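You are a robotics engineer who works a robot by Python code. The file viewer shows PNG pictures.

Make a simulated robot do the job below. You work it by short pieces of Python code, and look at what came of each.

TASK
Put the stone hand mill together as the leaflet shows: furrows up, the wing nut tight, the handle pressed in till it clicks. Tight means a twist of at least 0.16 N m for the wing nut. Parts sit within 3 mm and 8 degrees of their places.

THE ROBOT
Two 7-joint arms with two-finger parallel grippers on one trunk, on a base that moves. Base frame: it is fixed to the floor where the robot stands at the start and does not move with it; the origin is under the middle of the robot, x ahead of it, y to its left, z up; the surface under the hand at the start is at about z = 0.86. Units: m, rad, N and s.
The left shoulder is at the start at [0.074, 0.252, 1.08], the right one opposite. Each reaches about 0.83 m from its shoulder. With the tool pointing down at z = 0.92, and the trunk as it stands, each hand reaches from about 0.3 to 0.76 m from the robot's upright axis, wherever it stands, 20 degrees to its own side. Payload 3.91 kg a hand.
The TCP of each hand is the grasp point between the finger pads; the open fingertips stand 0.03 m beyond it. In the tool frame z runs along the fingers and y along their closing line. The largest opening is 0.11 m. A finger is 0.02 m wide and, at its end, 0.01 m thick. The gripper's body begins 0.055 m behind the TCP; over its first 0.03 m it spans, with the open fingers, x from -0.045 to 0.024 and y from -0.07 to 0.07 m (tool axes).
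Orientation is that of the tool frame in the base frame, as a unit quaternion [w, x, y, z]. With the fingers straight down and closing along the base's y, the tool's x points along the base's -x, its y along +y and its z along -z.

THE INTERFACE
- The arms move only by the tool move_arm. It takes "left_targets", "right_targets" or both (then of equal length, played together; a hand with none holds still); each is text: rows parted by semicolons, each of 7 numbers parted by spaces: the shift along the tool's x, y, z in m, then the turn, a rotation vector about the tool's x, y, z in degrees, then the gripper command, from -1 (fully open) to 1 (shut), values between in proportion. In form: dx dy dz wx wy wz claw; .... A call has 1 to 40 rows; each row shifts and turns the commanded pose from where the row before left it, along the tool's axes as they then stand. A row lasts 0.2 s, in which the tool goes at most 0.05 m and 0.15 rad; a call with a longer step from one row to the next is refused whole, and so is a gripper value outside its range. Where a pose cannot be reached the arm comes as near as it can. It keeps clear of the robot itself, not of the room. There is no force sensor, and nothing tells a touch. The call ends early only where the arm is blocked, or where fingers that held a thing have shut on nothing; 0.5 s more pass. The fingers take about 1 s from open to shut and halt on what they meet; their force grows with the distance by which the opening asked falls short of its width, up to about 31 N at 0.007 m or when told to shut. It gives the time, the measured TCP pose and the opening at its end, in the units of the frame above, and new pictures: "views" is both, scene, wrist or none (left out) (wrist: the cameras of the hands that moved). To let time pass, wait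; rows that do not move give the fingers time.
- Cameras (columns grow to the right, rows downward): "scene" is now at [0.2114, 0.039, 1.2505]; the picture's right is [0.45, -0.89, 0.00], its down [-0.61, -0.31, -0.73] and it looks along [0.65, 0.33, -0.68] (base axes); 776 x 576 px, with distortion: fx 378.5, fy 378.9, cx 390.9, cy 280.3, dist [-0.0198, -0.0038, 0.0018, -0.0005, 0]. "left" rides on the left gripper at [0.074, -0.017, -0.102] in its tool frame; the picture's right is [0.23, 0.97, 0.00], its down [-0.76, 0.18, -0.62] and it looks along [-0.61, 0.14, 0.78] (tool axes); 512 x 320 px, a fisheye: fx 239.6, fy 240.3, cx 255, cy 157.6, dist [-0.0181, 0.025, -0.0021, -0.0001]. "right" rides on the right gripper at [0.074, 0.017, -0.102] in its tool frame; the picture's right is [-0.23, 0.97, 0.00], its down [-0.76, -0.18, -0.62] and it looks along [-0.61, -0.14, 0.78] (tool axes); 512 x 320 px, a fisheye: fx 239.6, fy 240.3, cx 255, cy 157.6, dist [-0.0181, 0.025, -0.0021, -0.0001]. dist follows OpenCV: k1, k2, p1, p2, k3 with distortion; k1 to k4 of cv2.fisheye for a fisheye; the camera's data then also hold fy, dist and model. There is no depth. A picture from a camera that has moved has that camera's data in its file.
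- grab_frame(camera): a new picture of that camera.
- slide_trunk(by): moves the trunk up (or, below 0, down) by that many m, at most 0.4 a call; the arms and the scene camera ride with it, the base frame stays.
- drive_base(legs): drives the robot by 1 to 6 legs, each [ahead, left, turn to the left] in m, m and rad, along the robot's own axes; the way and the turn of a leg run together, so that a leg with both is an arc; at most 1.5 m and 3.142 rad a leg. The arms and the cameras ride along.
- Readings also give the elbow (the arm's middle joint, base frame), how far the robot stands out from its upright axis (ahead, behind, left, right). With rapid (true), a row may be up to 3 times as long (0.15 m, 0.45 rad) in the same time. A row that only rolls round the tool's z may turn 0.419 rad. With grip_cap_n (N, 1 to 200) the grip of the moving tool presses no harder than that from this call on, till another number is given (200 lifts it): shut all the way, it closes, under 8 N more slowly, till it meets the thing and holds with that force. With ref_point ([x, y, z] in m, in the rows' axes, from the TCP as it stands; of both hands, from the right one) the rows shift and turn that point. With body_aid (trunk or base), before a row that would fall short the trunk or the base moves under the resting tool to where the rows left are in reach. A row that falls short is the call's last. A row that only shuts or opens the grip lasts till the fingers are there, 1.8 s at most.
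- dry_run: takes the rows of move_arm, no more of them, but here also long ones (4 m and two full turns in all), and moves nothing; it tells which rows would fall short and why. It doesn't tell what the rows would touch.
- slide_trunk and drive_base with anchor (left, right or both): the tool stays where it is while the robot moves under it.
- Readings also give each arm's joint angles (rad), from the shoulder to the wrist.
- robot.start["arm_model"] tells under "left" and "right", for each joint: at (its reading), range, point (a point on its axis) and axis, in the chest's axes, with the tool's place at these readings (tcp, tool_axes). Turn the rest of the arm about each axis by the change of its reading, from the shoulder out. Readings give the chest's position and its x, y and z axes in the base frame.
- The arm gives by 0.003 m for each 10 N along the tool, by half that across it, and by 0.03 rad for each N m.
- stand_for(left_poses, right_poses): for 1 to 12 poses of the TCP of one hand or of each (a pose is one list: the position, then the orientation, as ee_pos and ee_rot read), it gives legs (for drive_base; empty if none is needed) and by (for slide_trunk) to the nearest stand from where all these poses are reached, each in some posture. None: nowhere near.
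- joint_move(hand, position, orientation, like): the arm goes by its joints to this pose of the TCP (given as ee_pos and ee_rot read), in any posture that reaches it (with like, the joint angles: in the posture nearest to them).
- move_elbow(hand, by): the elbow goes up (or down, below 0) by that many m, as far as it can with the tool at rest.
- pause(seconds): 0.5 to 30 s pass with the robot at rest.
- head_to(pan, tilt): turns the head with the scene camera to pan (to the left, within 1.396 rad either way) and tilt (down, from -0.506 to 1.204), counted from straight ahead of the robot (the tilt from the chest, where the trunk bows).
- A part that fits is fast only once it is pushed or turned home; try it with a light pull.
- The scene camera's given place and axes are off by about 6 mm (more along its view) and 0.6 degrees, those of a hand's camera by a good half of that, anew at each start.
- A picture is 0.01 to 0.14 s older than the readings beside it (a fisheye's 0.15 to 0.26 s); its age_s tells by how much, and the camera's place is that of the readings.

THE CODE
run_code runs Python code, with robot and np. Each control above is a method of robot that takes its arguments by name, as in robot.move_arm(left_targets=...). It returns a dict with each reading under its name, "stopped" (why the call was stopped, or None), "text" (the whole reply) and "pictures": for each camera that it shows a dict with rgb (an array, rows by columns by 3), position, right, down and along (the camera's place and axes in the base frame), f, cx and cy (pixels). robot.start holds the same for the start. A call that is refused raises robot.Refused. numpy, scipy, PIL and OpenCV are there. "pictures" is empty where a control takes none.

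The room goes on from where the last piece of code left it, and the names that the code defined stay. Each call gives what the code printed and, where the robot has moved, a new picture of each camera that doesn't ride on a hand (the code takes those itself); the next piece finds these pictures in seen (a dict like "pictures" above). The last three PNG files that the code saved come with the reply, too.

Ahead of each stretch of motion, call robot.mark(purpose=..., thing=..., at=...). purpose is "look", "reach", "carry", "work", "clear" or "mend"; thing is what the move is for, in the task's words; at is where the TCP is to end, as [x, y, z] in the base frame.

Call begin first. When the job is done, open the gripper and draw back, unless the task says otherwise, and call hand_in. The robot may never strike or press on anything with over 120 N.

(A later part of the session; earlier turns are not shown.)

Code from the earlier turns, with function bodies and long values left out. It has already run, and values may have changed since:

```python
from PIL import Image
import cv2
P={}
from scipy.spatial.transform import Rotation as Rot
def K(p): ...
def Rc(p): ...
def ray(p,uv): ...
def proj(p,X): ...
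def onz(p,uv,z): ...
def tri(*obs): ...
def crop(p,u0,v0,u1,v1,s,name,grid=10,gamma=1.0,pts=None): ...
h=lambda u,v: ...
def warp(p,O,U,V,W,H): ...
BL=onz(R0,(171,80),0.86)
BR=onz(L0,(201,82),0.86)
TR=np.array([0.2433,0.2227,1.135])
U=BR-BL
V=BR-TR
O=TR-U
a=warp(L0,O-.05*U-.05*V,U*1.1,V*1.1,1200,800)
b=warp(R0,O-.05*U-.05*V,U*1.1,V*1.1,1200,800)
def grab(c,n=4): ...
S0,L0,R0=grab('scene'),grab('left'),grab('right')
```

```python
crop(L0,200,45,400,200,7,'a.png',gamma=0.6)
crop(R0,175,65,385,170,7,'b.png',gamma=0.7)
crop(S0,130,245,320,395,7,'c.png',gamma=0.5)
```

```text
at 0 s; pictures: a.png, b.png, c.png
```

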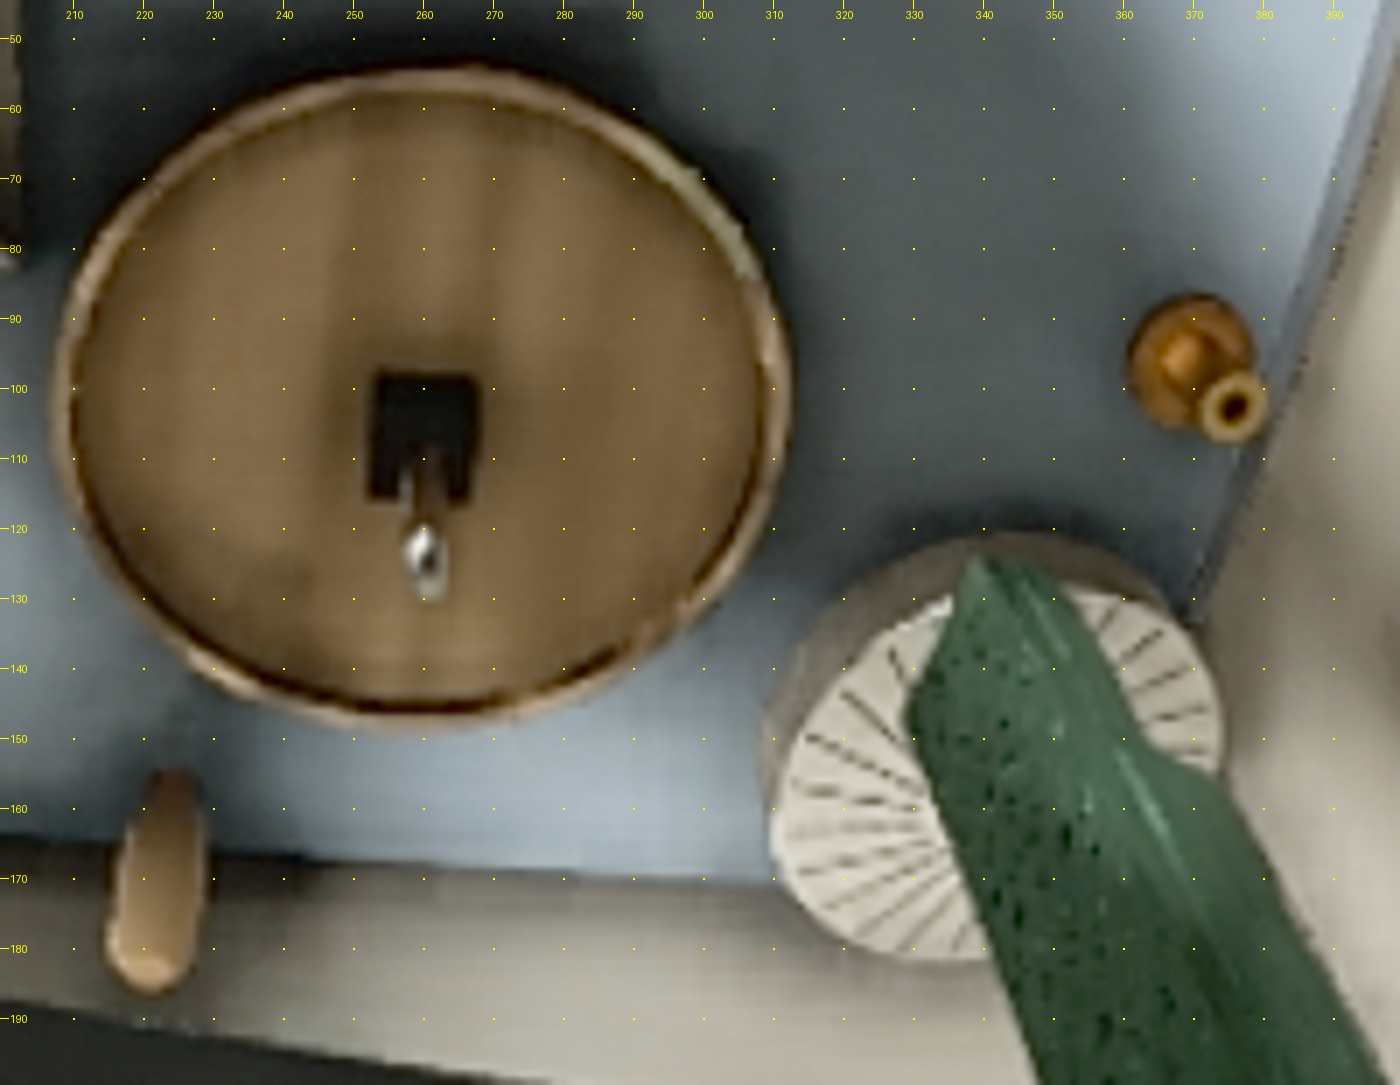

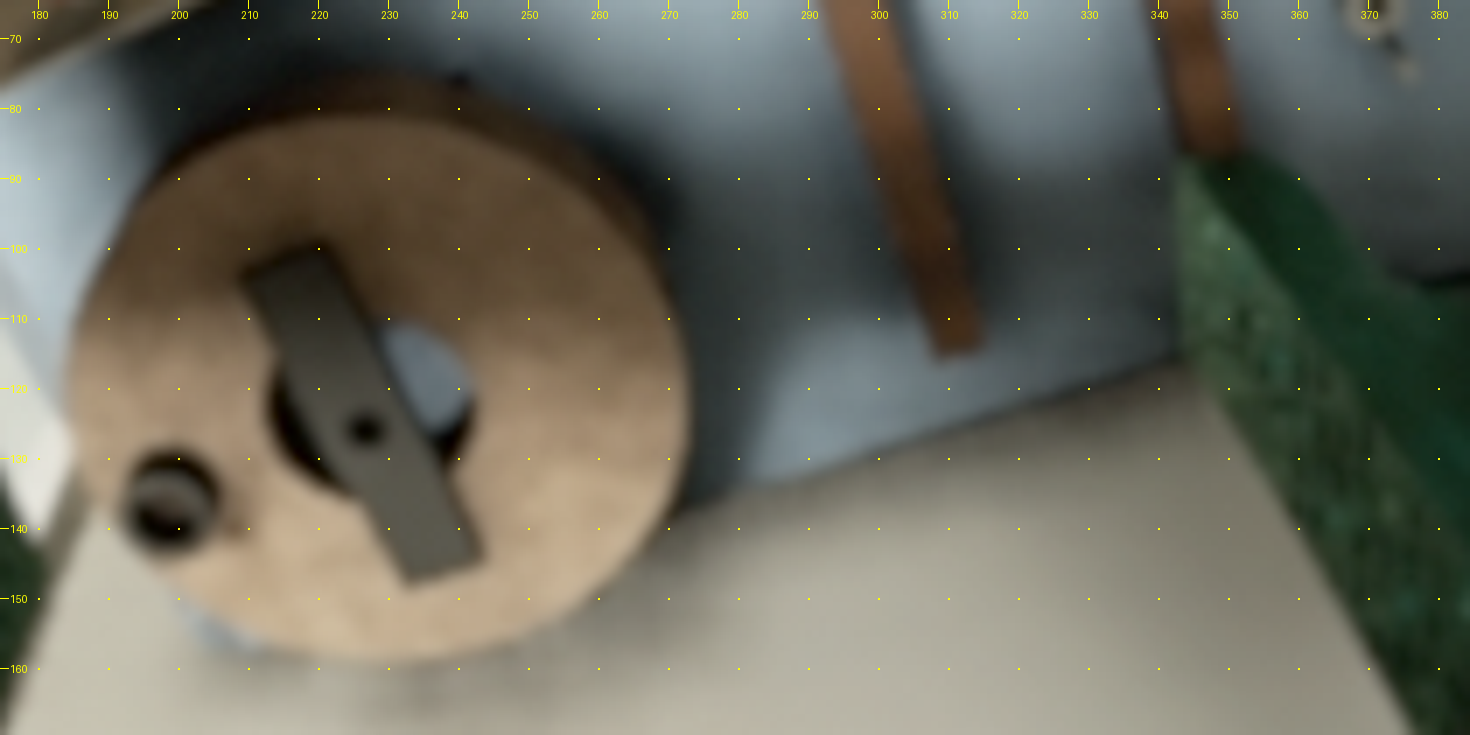

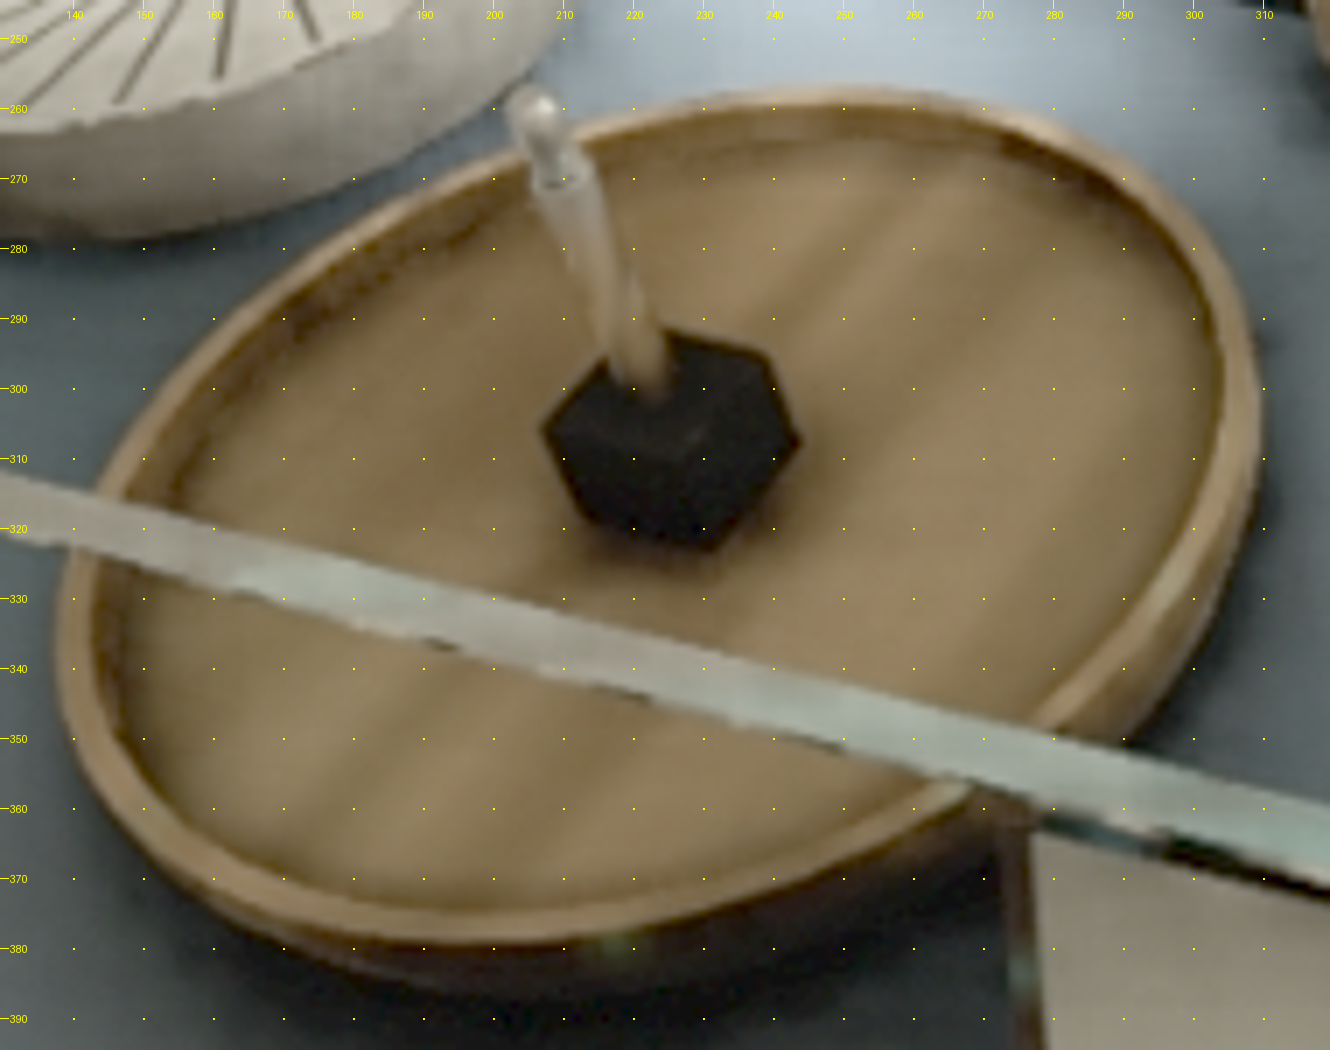

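```python
from scipy.optimize import least_squares
def px(pts,u0,v0,s): return np.array(pts,float).reshape(-1,2)/s+[u0-.5,v0-.5]
def adj(p,e):
    q=dict(p);R=Rc(p);R2=R@Rot.from_rotvec(e[3:]).as_matrix()
    q['position']=p['position']+R@e[:3];q['right'],q['down'],q['along']=R2.T;return q
def circ(c,r,n=360):
    a=np.linspace(0,2*np.pi,n+1);return np.array(c)+r*np.stack([np.cos(a),np.sin(a),0*a],1)
def dcurve(uv,cur):
    A=cur[:-1];B=cur[1:];D=B-A;out=[]
    for q in uv:
        t=np.clip(((q-A)*D).sum(1)/np.maximum((D*D).sum(1),1e-12),0,1);E=q-(A+t[:,None]*D);d=np.hypot(*E.T);i=d.argmin()
        out.append(d[i]*np.sign(D[i,0]*E[i,1]-D[i,1]*E[i,0]))
    return np.array(out)
sa=lambda *q:px(q,30,190,7); sb=lambda *q:px(q,290,195,6); sc=lambda *q:px(q,520,265,7); st=lambda *q:px(q,130,245,7)
la=lambda *q:px(q,200,45,7); ra=lambda *q:px(q,175,65,7)
def sq(x,y,z,w,a,i): 
    t=a+np.pi/4+i*np.pi/2; return [x+w/2**.5*np.cos(t),y+w/2**.5*np.sin(t),z]
def rect(x,y,z,l,w,a,i,j): return [x+i*l/2*np.cos(a)-j*w/2*np.sin(a),y+i*l/2*np.sin(a)+j*w/2*np.cos(a),z]
V=dict(zt=.86,bx=.48,by=.58,bz=.9,br=.07,hw=.028,ha=.6,tx=.405,ty=.37,tz=.885,tr=.105,sz=.98,shz=.965,ow=.027,oa=.2,oz=.9,fz=.875,
       rx=.549,ry=-.062,rz=.94,rb=.89,rr=.07,er=.024,yz=.945,yl=.085,yw=.02,ya=.2,kx=.549,ky=-.112,kz=.957,kr=.012,ki=.008,
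       ux=.33,uy=.6,uz=.9,ur=.011,uf=.021,hx=.564,hy=.323,hz=.963,nx=.51,ny=.215,nz=.88)
IM={'S0':(S0,'S'),'L0':(L0,'L'),'R0':(R0,'R')}
C=[ # circles
('S0',lambda v:([v['bx'],v['by'],v['bz']],v['br']),sa((492,415),(520,325),(610,232),(760,150),(935,103),(1040,98),(1160,119),(1240,175),(1254,220),(1225,300),(1110,395),(920,478),(720,516),(560,492))),
('S0',lambda v:([v['bx'],v['by'],v['zt']],v['br']),sa((1292,320),(1250,430),(1100,545),(950,602),(790,626),(640,603))),
('L0',lambda v:([v['bx'],v['by'],v['bz']],v['br']),la((770,830),(800,735),(880,640),(940,603),(1100,590),(1180,630),(1224,730),(800,905),(870,950),(950,961))),
('L0',lambda v:([v['bx'],v['by'],v['zt']],v['br']),la((760,750),(800,645),(900,557),(1020,530),(1130,560))),
('S0',lambda v:([v['tx'],v['ty'],v['tz']],v['tr']),st((55,660),(120,465),(300,265),(480,162),(700,100),(860,87),(1060,122),(1200,230),(1260,390),(1170,615),(900,835),(700,910),(450,945),(230,900),(100,790))),
('L0',lambda v:([v['tx'],v['ty'],v['tz']],v['tr']),la((52,390),(130,200),(300,85),(450,65),(650,135),(792,390),(700,620),(420,730),(180,660))),
('S0',lambda v:([v['rx'],v['ry'],v['rz']],v['rr']),sc((152,350),(190,225),(300,142),(480,110),(700,137),(900,222),(1080,365),(1225,590),(1238,670),(1200,795),(1080,878),(900,902),(700,878),(500,800),(300,650),(190,490))),
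('S0',lambda v:([v['rx'],v['ry'],v['rb']],v['rr']),sc((100,490),(130,630),(230,780),(400,910),(600,995),(800,1027),(1000,982))),
('S0',lambda v:([v['rx'],v['ry'],v['rz']],v['er']),sc((487,400),(510,352),(570,326),(530,495),(595,548),(770,382),(835,445),(858,510),(830,570))),
('R0',lambda v:([v['rx'],v['ry'],v['rz']],v['rr']),ra((66,400),(120,240),(250,135),(380,115),(550,165),(660,290),(690,400),(650,545),(540,633),(390,660),(230,622),(100,510))),
('S0',lambda v:([v['kx'],v['ky'],v['kz']],v['kr']),sc((1013,460),(1040,417),(1090,408),(1160,434),(1211,500),(1190,540),(1140,548),(1060,518))),
('S0',lambda v:([v['kx'],v['ky'],v['kz']],v['ki']),sc((1047,460),(1090,429),(1150,450),(1181,495),(1140,520),(1080,502))),
('S0',lambda v:([v['ux'],v['uy'],v['uz']],v['ur']),sa((128,700),(160,662),(225,643),(256,662),(225,702),(170,720))),
('L0',lambda v:([v['ux'],v['uy'],v['uz']],v['ur']),la((1198,410),(1235,372),(1268,403),(1232,442))),
('S0',lambda v:([v['ux'],v['uy'],v['zt']+.003],v['uf']),sa((155,830),(190,872),(250,874),(330,848),(409,750),(370,713),(320,720))),
('L0',lambda v:([v['ux'],v['uy'],v['zt']+.003],v['uf']),la((1129,365),(1150,315),(1200,295),(1253,345),(1170,427))),
]
PT=[
('S0',lambda v:[sq(v['bx'],v['by'],v['bz'],v['hw'],v['ha'],i) for i in (0,3,2,1)],sa((843,246),(976,243),(925,321),(783,327))),
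('S0',lambda v:[[v['tx'],v['ty'],v['sz']],[v['tx'],v['ty'],v['shz']]],st((530,100),(560,168))),
('L0',lambda v:[[v['tx'],v['ty'],v['sz']]],la((428,588))),
('R0',lambda v:[[v['tx'],v['ty'],v['sz']],[v['hx'],v['hy'],v['hz']],[v['nx'],v['ny'],v['nz']]],np.array([h(945,38),h(873,205),(371,65.3)])),
('S0',lambda v:[[v['hx'],v['hy'],v['hz']],[v['hx'],v['hy'],v['zt']],[v['nx'],v['ny'],v['nz']]],sb((190,104),(232,396),(500,637))),
('L0',lambda v:[[v['hx'],v['hy'],v['hz']],[v['hx'],v['hy'],v['zt']]],la((150,975),(175,788))),
('L0',lambda v:[[v['nx'],v['ny'],v['nz']]],np.array([h(361,267)])),
('S0',lambda v:[sq(v['tx'],v['ty'],v['oz'],v['ow'],v['oa'],i) for i in (3,1)]+[sq(v['tx'],v['ty'],v['fz'],v['ow'],v['oa'],i) for i in (3,2,1)],st((768,354),(539,430),(802,440),(712,553),(582,520))),
('L0',lambda v:[sq(v['tx'],v['ty'],v['oz'],v['ow'],v['oa'],i) for i in (3,0)]+[sq(v['tx'],v['ty'],v['fz'],v['ow'],v['oa'],i) for i in (2,1)],la((365,502),(472,507),(372,370),(478,373))),
('S0',lambda v:[rect(v['rx'],v['ry'],v['yz'],v['yl'],v['yw'],v['ya'],i,j) for i,j in ((1,1),(1,-1),(-1,-1),(-1,1),(0,0))],sc((583,194),(733,226),(811,694),(632,652),(690,421))),
('R0',lambda v:[rect(v['rx'],v['ry'],v['yz'],v['yl'],v['yw'],v['ya'],i,j) for i,j in ((1,1),(1,-1),(-1,-1),(-1,1),(0,0))]+[[v['kx'],v['ky'],v['kz']]],ra((488,560),(408,590),(238,272),(324,240),(365,430),(168,512))),
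]
def solve(V,C,PT,IM,prior={},verbose=True):
    keys=list(V);n=len(keys);ims=list(IM)
    def un(x):
        v=dict(zip(keys,x[:n]));E={'S':x[n:n+6],'L':x[n+6:n+12],'R':x[n+12:n+18]}
        return v,E,{k:adj(IM[k][0],E[IM[k][1]]+x[n+18+6*i:n+24+6*i]) for i,k in enumerate(ims)}
    def res(x,parts=False):
        v,E,cam=un(x);r=[]
        for k,f,uv in C: r.append(dcurve(uv,proj(cam[k],circ(*f(v),n=120)))/.5)
        for k,f,uv in PT: r.append((proj(cam[k],f(v))-uv).ravel()/.5)
        if parts: return r
        for k,s in (('S',1),('L',.6),('R',.6)): r.append(E[k]/(s*np.array([.003,.003,.006,.006,.006,.006])))
        r.append(x[n+18:]/np.tile([.0003]*3+[.001]*3,len(ims)))
        r.append((x[:n]-x0[:n])/np.array([1. if k.endswith('a') else .05 for k in keys]))
        for k,(m,s) in prior.items(): r.append([(v[k]-m)/s])
        return np.concatenate(r)
    x0=np.r_[[V[k] for k in keys],np.zeros(18+6*len(ims))]
    s=least_squares(res,x0,x_scale=.003,loss='soft_l1',f_scale=2,max_nfev=40)
    sd=np.sqrt(np.diag(np.linalg.inv(s.jac.T@s.jac)))
    v,E,cam=un(s.x)
    if verbose:
        print(', '.join(f'{k}={v[k]:.4f}({sd[i]*1000:.1f})' for i,k in enumerate(keys)));print(E)
        print([round(float(np.sqrt((r**2).mean())*.5),2) for r in res(s.x,True)])
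    return v,E,cam
v,E,cam=solve(V,C,PT,IM)
```

```text
zt=0.8778(4.8), bx=0.4758(3.2), by=0.5855(4.8), bz=0.9090(4.6), br=0.0788(0.9), hw=0.0307(0.8), ha=0.5085(21.7), tx=0.4048(2.5), ty=0.3705(2.6), tz=0.9005(4.4), tr=0.1032(1.0), sz=0.9831(3.7), shz=0.9683(3.8), ow=0.0283(0.5), oa=0.1681(16.2), oz=0.9158(4.2), fz=0.8924(4.4), rx=0.5523(4.1), ry=-0.0636(2.7), rz=0.9329(5.0), rb=0.8990(5.4), rr=0.0789(1.0), er=0.0271(0.4), yz=0.9401(4.9), yl=0.0979(1.4), yw=0.0235(0.5), ya=0.1393(5.6), kx=0.5570(4.8), ky=-0.1176(3.5), kz=0.9514(5.3), kr=0.0133(0.3), ki=0.0089(0.3), ux=0.3272(2.5), uy=0.5934(4.9), uz=0.9117(4.5), ur=0.0110(0.3), uf=0.0221(0.4), hx=0.5634(3.7), hy=0.3244(2.5), hz=0.9651(4.1), nx=0.5102(3.4), ny=0.2170(1.9), nz=0.8875(4.8)
{'S': array([-0.0019,  0.0007, -0.0055,  0.0006,  0.002 ,  0.0044]), 'L': array([-0.0001, -0.0005,  0.0048,  0.0013,  0.0016, -0.001 ]), 'R': array([-0.0002,  0.001 , -0.0013, -0.0006,  0.0016,  0.0007])}
[0.39, 0.17, 0.41, 0.32, 0.44, 0.4, 0.51, 0.47, 0.1, 0.65, 0.54, 0.3, 0.25, 0.33, 0.36, 0.28, 0.29, 0.18, 0.06, 0.36, 0.14, 0.32, 0.31, 0.24, 0.29, 0.2, 0.46]
at 0 s; pictures: none, as the robot has not moved
```

```python
# finger profile on the plane of its near side
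a=warp(S0,np.array([0.4319-0.01,0.10,1.26]),np.array([0,-.05,0]),np.array([0,0,-.11]),500,1100)
crop(a,0,0,500,1100,1,'a.png',grid=50,gamma=.5)
robot.mark(purpose='look',thing='bed stone and the corner of the room',at=[0.2796,0.33,1.2211])
r=robot.head_to(pan=1.0,tilt=0.6)
print(r['text'])
S1=grab('scene')
crop(S1,0,0,776,576,2,'b.png',grid=50,gamma=.7)
```

```text
time: 1.4
left_ee_pos: [0.2796, 0.3299, 1.2211]
left_ee_rot: [0.0, 0.001, 1.0, 0.0]
left_gripper_width: 0.1098
left_joint angles: [0.635, 2.138, 0.752, 2.002, -0.63, 1.939, -2.316]
left_elbow: [0.0758, 0.5212, 1.277]
right_ee_pos: [0.4319, 0.0136, 1.1913]
right_ee_rot: [0.0, 0.0, 1.0, 0.0]
right_gripper_width: 0.11
right_joint angles: [2.581, 0.087, -1.23, 1.347, -1.157, 2.011, -1.705]
right_elbow: [0.3686, -0.2538, 1.2391]
trunk travel left (down, up): [-0.344, 0.17]
robot x, y, heading: [0.003, 0.0024, 0.005]
stands out: [0.48, 0.308, 0.602, 0.325]
chest position: [0.0581, -0.0003, 1.0899]
chest axes: [[0.856, 0.0, -0.517], [0.0, 1.0, 0.0], [0.517, 0.0, 0.856]]
head pan, tilt: [0.998, 0.6]
at 1 s; pictures: scene, a.png, b.png
```

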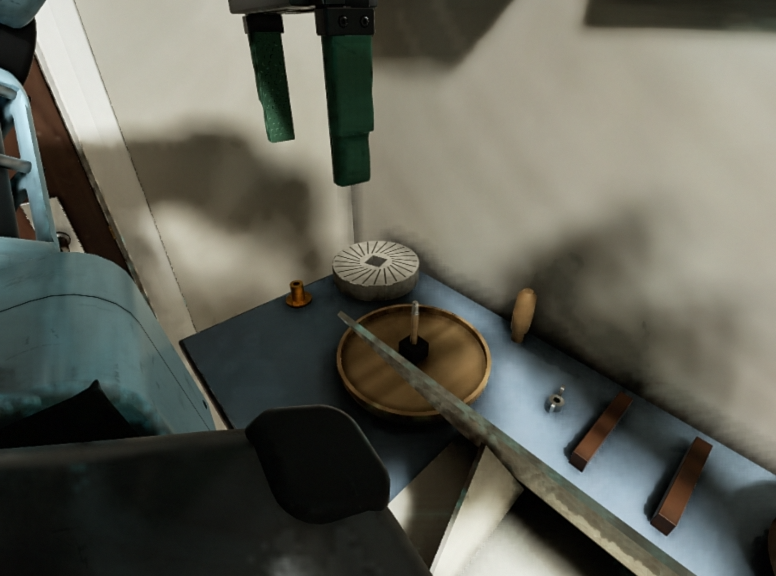

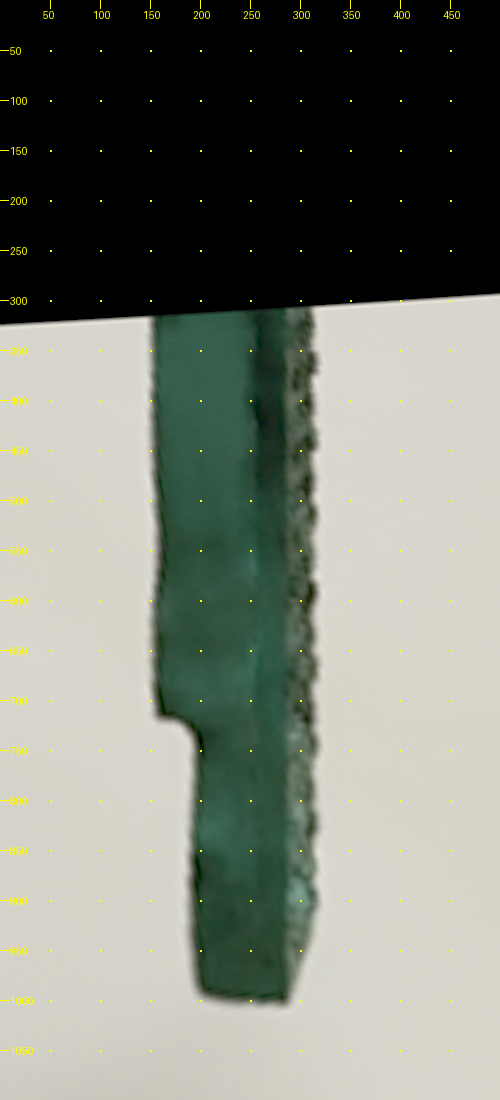

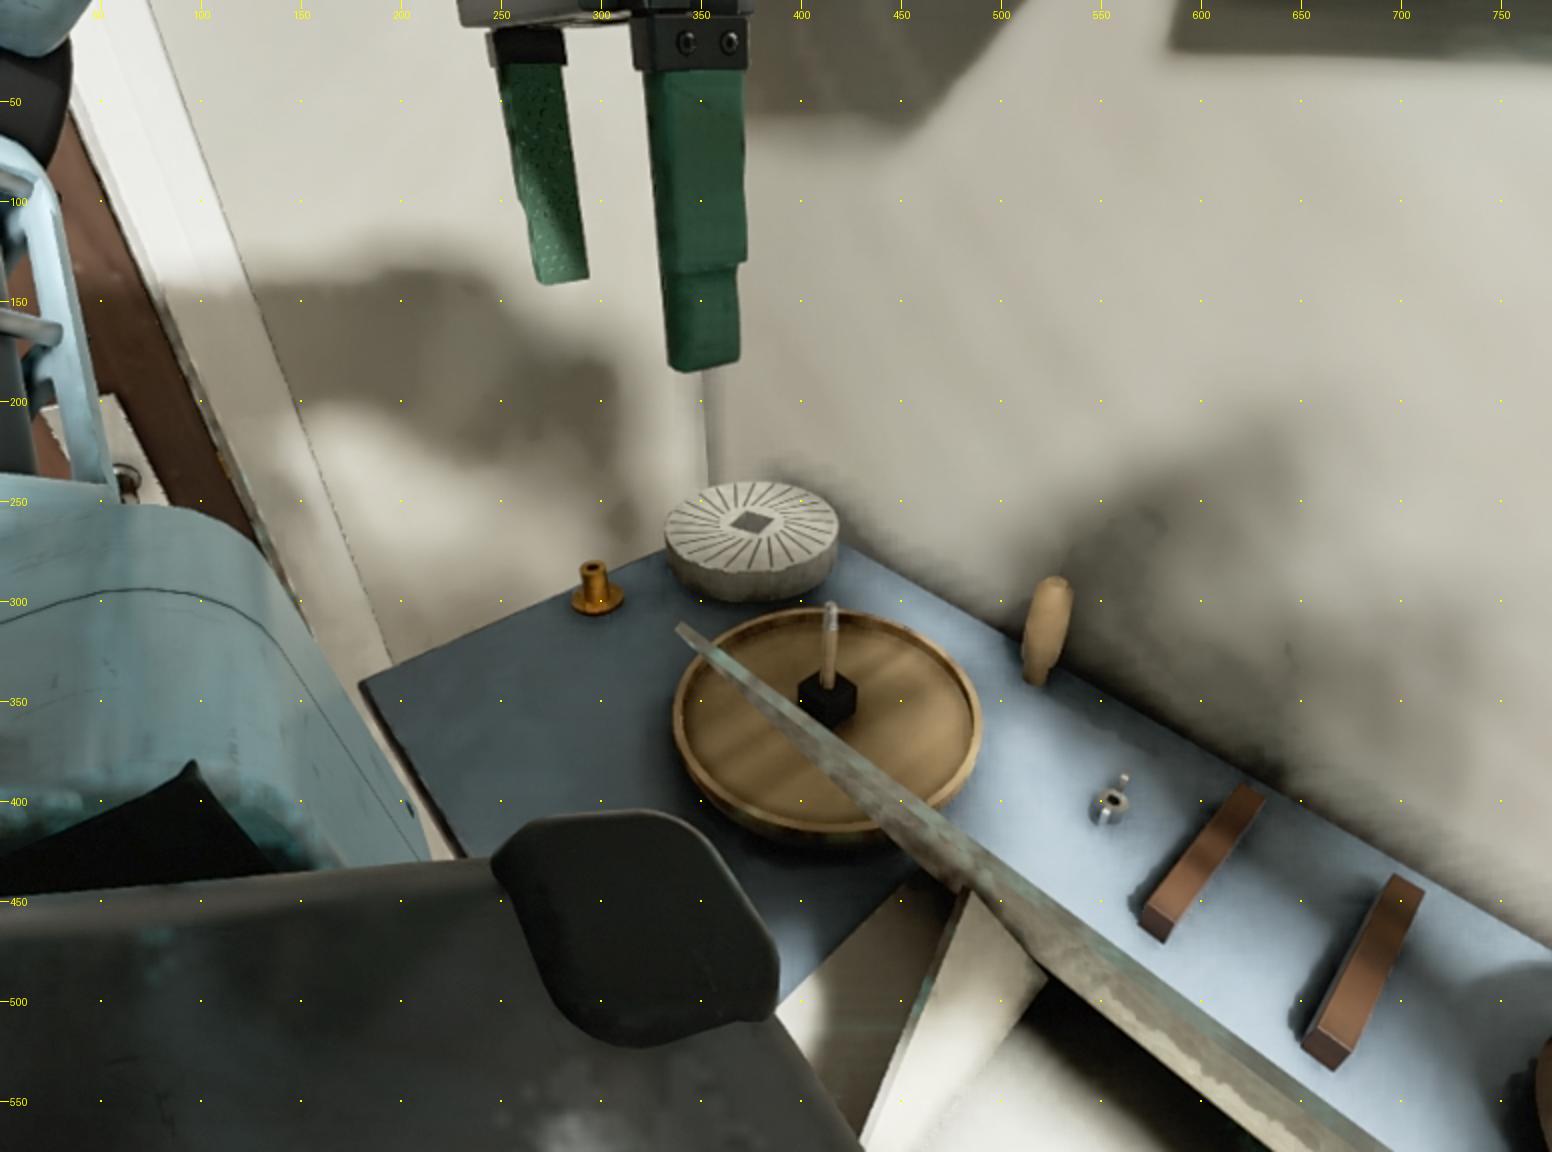

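```python
def vline(*obs):
    A=np.zeros((2,2));b=np.zeros(2)
    for p,uv in obs:
        d=ray(p,uv)[:2];d/=np.linalg.norm(d);M=np.eye(2)-np.outer(d,d);A+=M;b+=M@p['position'][:2]
    return np.linalg.solve(A,b)
print(S1['position'])
print('door frame',vline((S1,(75,0)),(S1,(196,332)),(L0,(408,36)),(L0,(500,80))))
print('corner',vline((S1,(351.5,190)),(S1,(354,240)),(S0,(12,0)),(S0,(126,215))))
robot.mark(purpose='look',thing='the wall above the table',at=[0.2796,0.33,1.2211])
r=robot.head_to(pan=0.45,tilt=-0.05)
S2=grab('scene');print(S2['position'],S2['along'])
crop(S2,0,0,776,576,2,'b.png',grid=50,gamma=.7)
```

```text
[0.1841 0.0784 1.2644]
door frame [0.1661 0.6611]
corner [0.5366 0.7843]
[0.2187 0.0411 1.3277] [0.899  0.4349 0.0515]
at 3 s; pictures: scene, b.png
```

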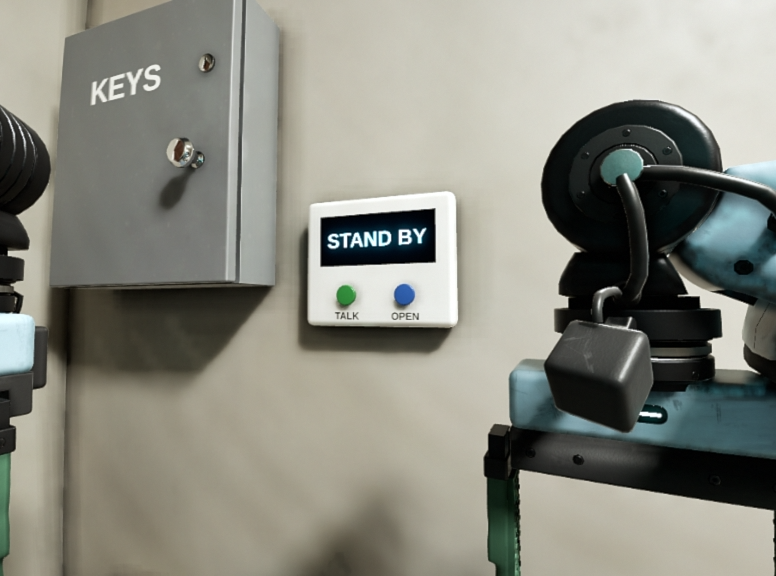

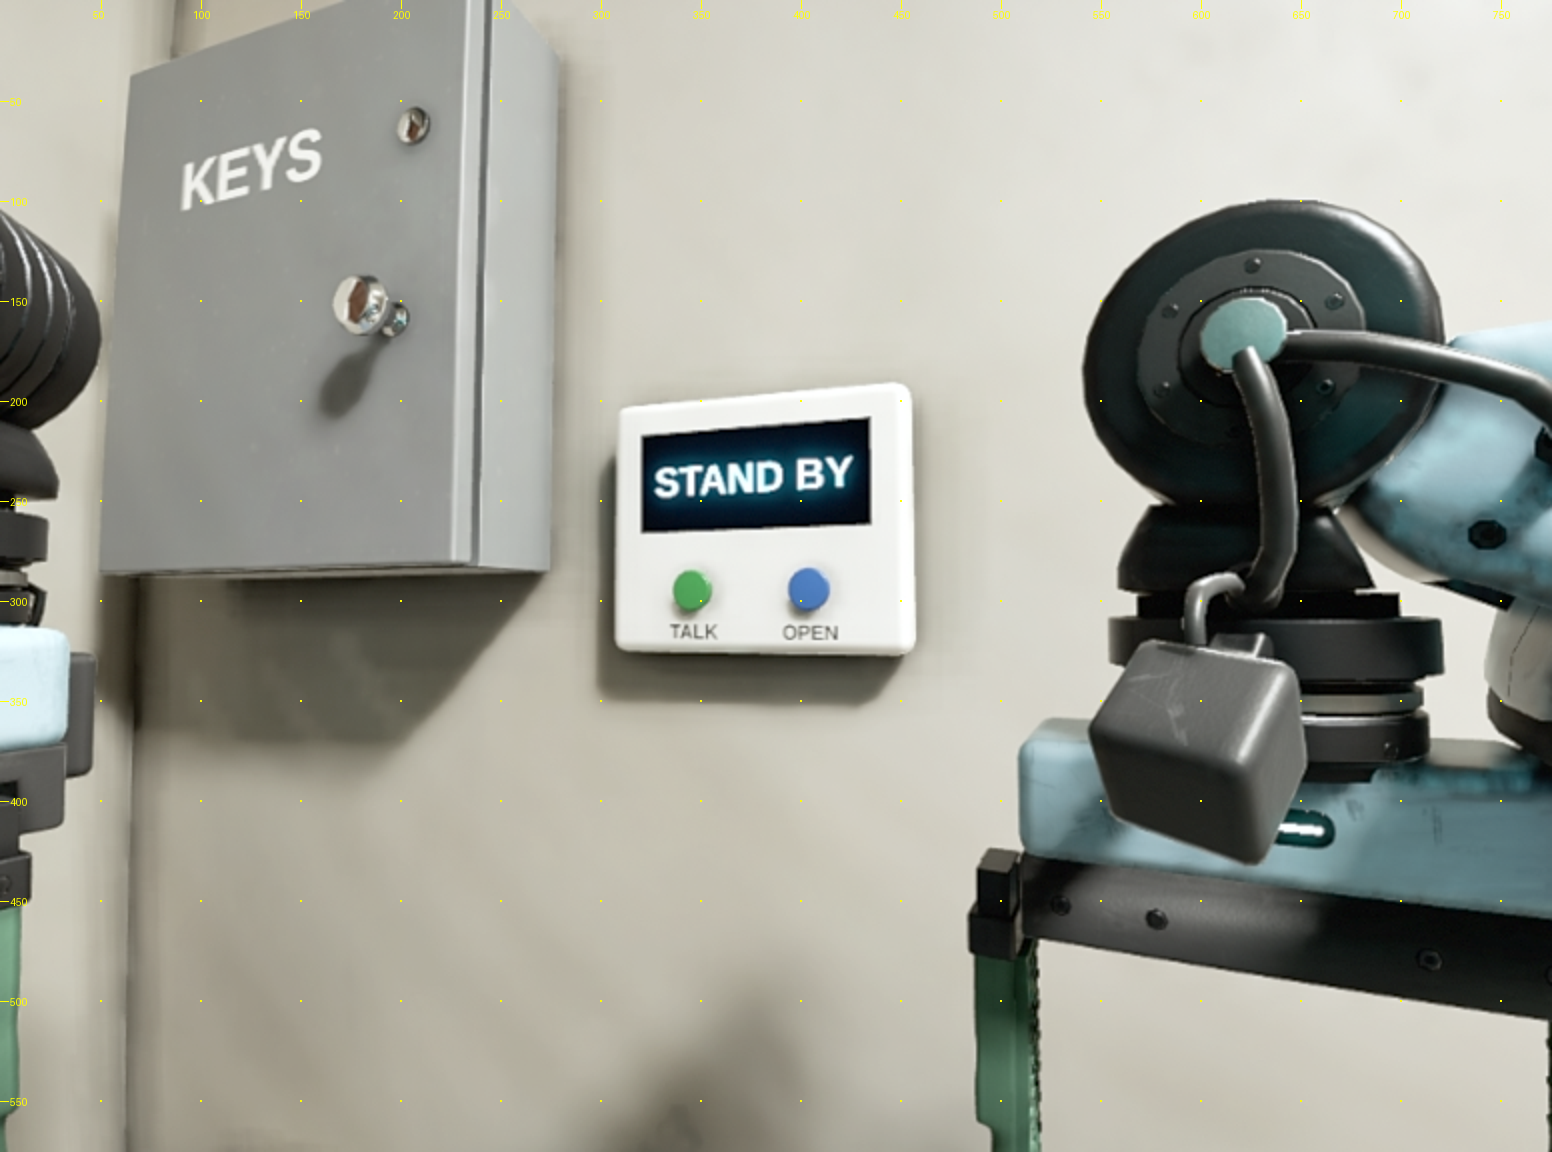

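```python
A0=0.162; UU=np.array([np.cos(A0),np.sin(A0),0]); WW=np.array([-np.sin(A0),np.cos(A0),0]); ZZ=np.array([0,0,1.])
uw=lambda p:np.array([np.dot(p,UU),np.dot(p,WW),p[2]])
for a,b in (((299,349),(586,25)),((200,368),(455,66))):
    X,e=tri((S2,a),(S1,b));print(uw(X),e)
def onplane(p,uv,n,c):
    d=ray(p,uv);return p['position']+d*(c-p['position']@n)/(d@n)
print('door handle',uw(onplane(S1,(62,240),WW,.66)))
def q2R(q): return Rot.from_quat([q[1],q[2],q[3],q[0]])
def R2q(R): q=R.as_quat();return [float(q[3]),float(q[0]),float(q[1]),float(q[2])]
RD=q2R([0,0,1,0])
def down(yaw,tilt=0): # tilt>0: fingers point ahead, wrist back
    return Rot.from_rotvec([0,0,yaw])*Rot.from_rotvec([0,-tilt,0])*RD
def claw(w): return float(np.clip(1-2*w/0.11,-1,1))
last=r
CMD={h_:[np.array(r[h_+'_ee_pos']),q2R(r[h_+'_ee_rot']),-1.] for h_ in('left','right')}
from scipy.interpolate import PchipInterpolator
def plan(hand,wps,v=0.03,w=0.12,nmin=2):
    p0,R0_,g0=CMD[hand];Ps=[p0];Rs=[R0_];G=[g0]
    for p,R,g in wps:
        Ps.append(Ps[-1] if p is None else np.array(p,float));Rs.append(Rs[-1] if R is None else R);G.append(G[-1] if g is None else g)
    T=[0]
    for i in range(1,len(Ps)):
        T.append(T[-1]+max(np.linalg.norm(Ps[i]-Ps[i-1])/v,(Rs[i-1].inv()*Rs[i]).magnitude()/w,1e-3))
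    T=np.array(T);f=PchipInterpolator(T,np.array(Ps))
    n=max(nmin,int(np.ceil(T[-1]*1.25)))
    while True:
        k=(np.arange(n)+.5)/n;sp=np.minimum(1,np.minimum(k,1-k)/.2);s=np.cumsum(sp)/sp.sum()*T[-1]
        out=[]
        for t in s:
            i=min(np.searchsorted(T,t,side='right')-1,len(T)-2);a=min(1,(t-T[i])/(T[i+1]-T[i]))
            out.append((f(min(t,T[-1])),Rs[i]*Rot.from_rotvec((Rs[i].inv()*Rs[i+1]).as_rotvec()*a),G[i]+(G[i+1]-G[i])*a))
        pp=np.array([p0]+[o[0] for o in out])
        if np.linalg.norm(np.diff(pp,axis=0),axis=1).max()<.048: return out
        n+=1
def rows(hand,poses):
    p,R,g=CMD[hand];o=[]
    for p1,R1,g1 in poses:
        d=R.inv().apply(p1-p);w=np.degrees((R.inv()*R1).as_rotvec())
        o.append(' '.join(f'{x:.6f}' for x in (*d,*w,np.clip(g1,-1,1))));p,R=p1,R1
    return '; '.join(o)
def yawof(R):
    x=-R.apply([1,0,0]);return np.arctan2(x[1],x[0])
def report(r,hand='left'):
    p=np.array(r[hand+'_ee_pos']);R=q2R(r[hand+'_ee_rot'])
    print('t',r['time'],'stop',r['stopped'],'pos',p,'err mm',(p-CMD[hand][0])*1e3,'roterr deg',np.degrees((R*CMD[hand][1].inv()).as_rotvec()).round(2),'w',r[hand+'_gripper_width'])
    print('   q',r[hand+'_joint angles'],'elbow uw',uw(r[hand+'_elbow']),'chest',r['chest position'],'out',r['stands out'])
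def run(hand,poses,quiet=False,**kw):
    global last
    r=robot.move_arm(**{hand+'_targets':rows(hand,poses)},**kw)
    CMD[hand]=list(poses[-1]);last=r
    if not quiet: report(r,hand)
    if r['stopped'] or 'short' in r['text']: print(r['text'])
    return r
def dry(hand,poses): return robot.dry_run(**{hand+'_targets':rows(hand,poses)})
ps=plan('left',[([.40,.40,1.055],down(v['oa']),-1),([v['bx'],v['by'],.98],down(v['ha']),1),([v['bx'],v['by'],.92],None,1)])
d=dry('left',ps);print(len(ps),d)
```

```text
[0.6573 0.258  1.2655] [0.001, 0.001]
[0.8036 0.5498 1.2012] [0.0006, 0.0006]
door handle [0.164  0.66   1.0326]
21 {'stopped': None, 'text': 'every row is in reach', 'every row is in reach': '', 'pictures': {}}
at 3 s; pictures: scene
```

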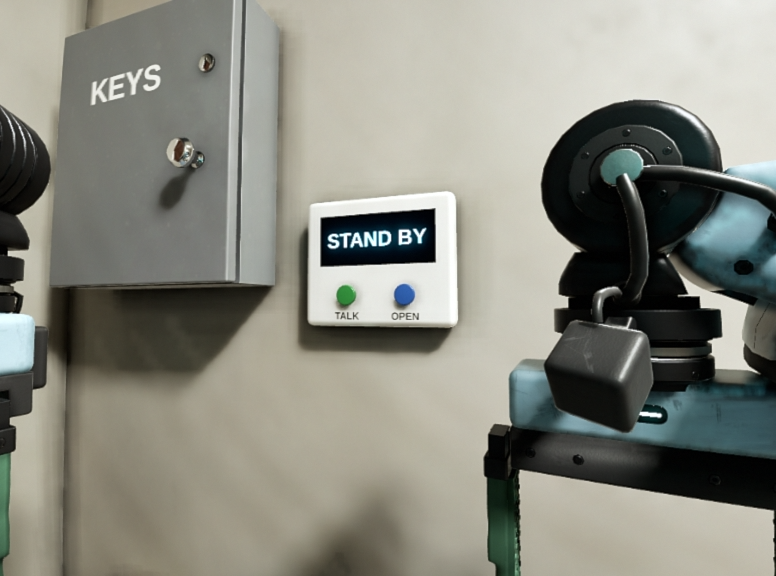

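```python
robot.mark(purpose='reach',thing='bed stone',at=[v['bx'],v['by'],.92])
robot.head_to(pan=0.95,tilt=0.55)
r=run('left',plan('left',[([.405,.385,1.05],down(v['oa']),claw(.07))]))
def snap(c='left',n=3):
    p=grab(c,n);p['tcp']=np.array(last['left_ee_pos']);p['R']=q2R(last['left_ee_rot']);p['w']=last['left_gripper_width'];return p
L1=snap();S3=snap('scene')
crop(L1,0,0,512,320,3,'a.png',grid=20,gamma=.6)
crop(L1,205,90,305,180,12,'b.png',grid=10,gamma=.45)
crop(S3,340,200,500,390,6,'c.png',grid=10,gamma=.6)
```

```text
t 6.5 stop None pos [0.4053 0.385  1.0495] err mm [ 0.3  0.  -0.5] roterr deg [-0.02  0.23  0.12] w 0.0712
   q [0.267, 2.023, 0.529, 2.021, -1.084, 1.571, -2.34] elbow uw [0.2266 0.5137 1.2274] chest [0.0582, -0.0004, 1.0899] out [0.48, 0.308, 0.624, 0.325]
at 7 s; pictures: scene, a.png, b.png, c.png
```

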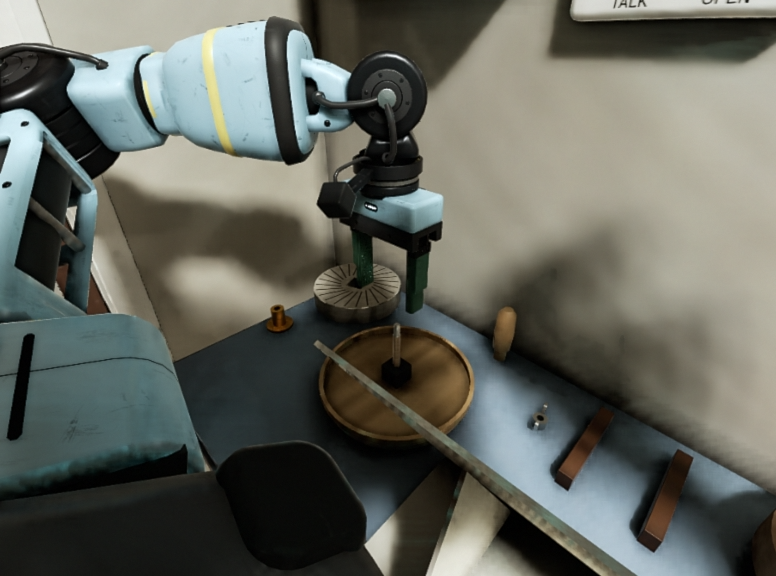

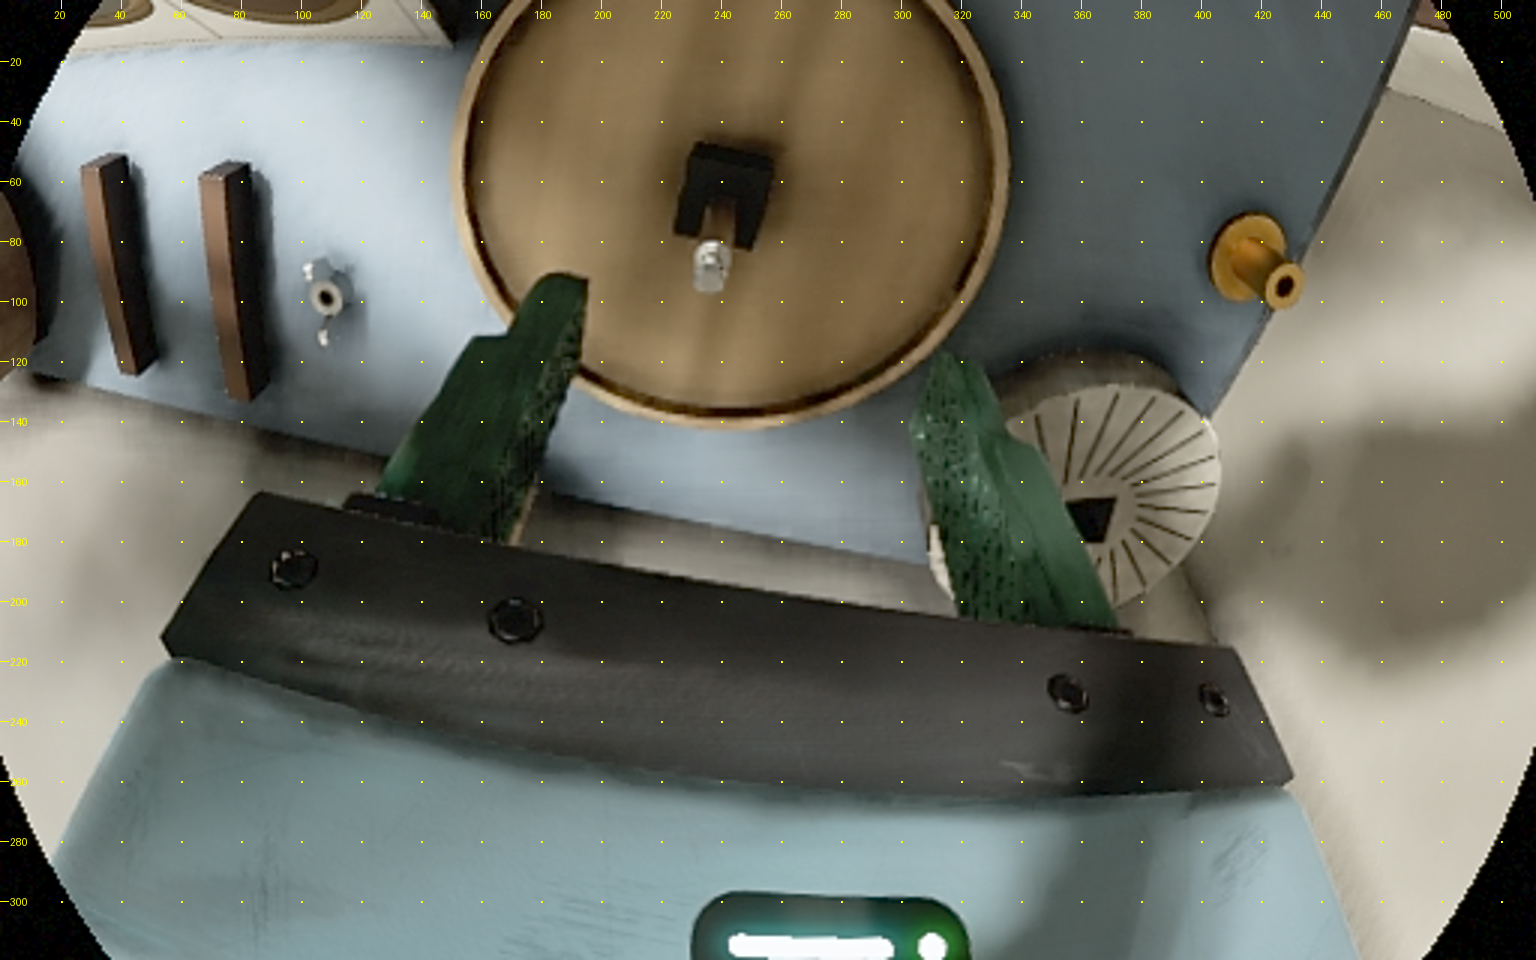

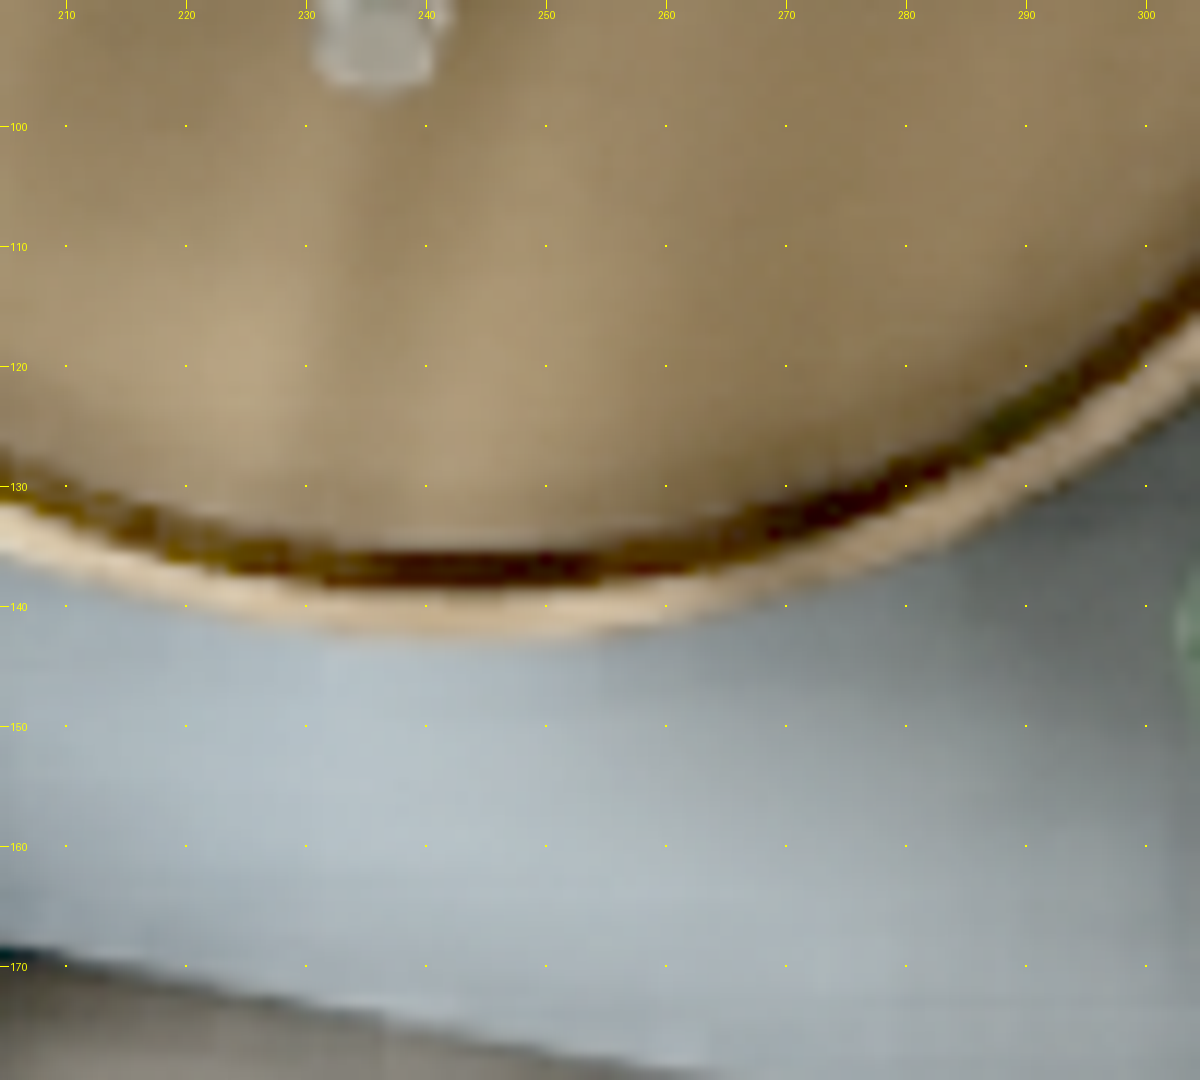

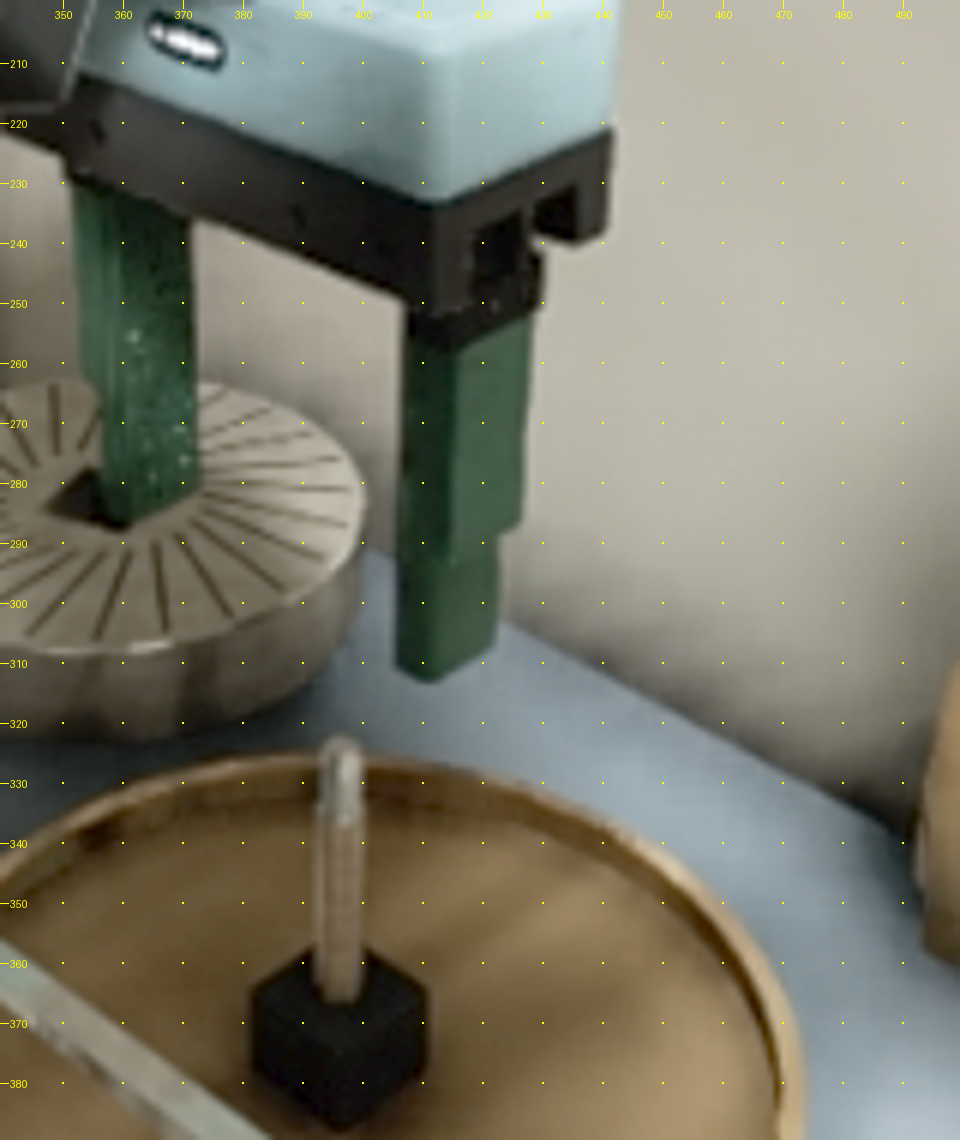

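```python
x=vline((S1,(75,0)),(S1,(196,332)),(L0,(408,36)),(L0,(500,80)),(L1,(463,29)),(L1,(500,43)));print(uw([*x,0]))
x=vline((S1,(351.5,190)),(S1,(354,240)),(L1,(394,186)),(L1,(405,213)));print(uw([*x,0]))
def tile(ims,name):
    W=sum(i.width for i in ims);H=max(i.height for i in ims);o=Image.new('RGB',(W,H));x=0
    for i in ims:o.paste(i,(x,0));x+=i.width
    o.save(name)
tile([crop(L1,215,40,265,105,14,None,gamma=.5),crop(L1,85,70,135,135,14,None,gamma=1)],'a.png')
crop(L1,300,60,440,210,8,'b.png',gamma=.6)
crop(L1,140,0,345,155,7,'c.png',gamma=.6)
```

```text
[0.2776 0.6979 0.    ]
[0.5875 0.5915 0.    ]
at 7 s; pictures: a.png, b.png, c.png
```

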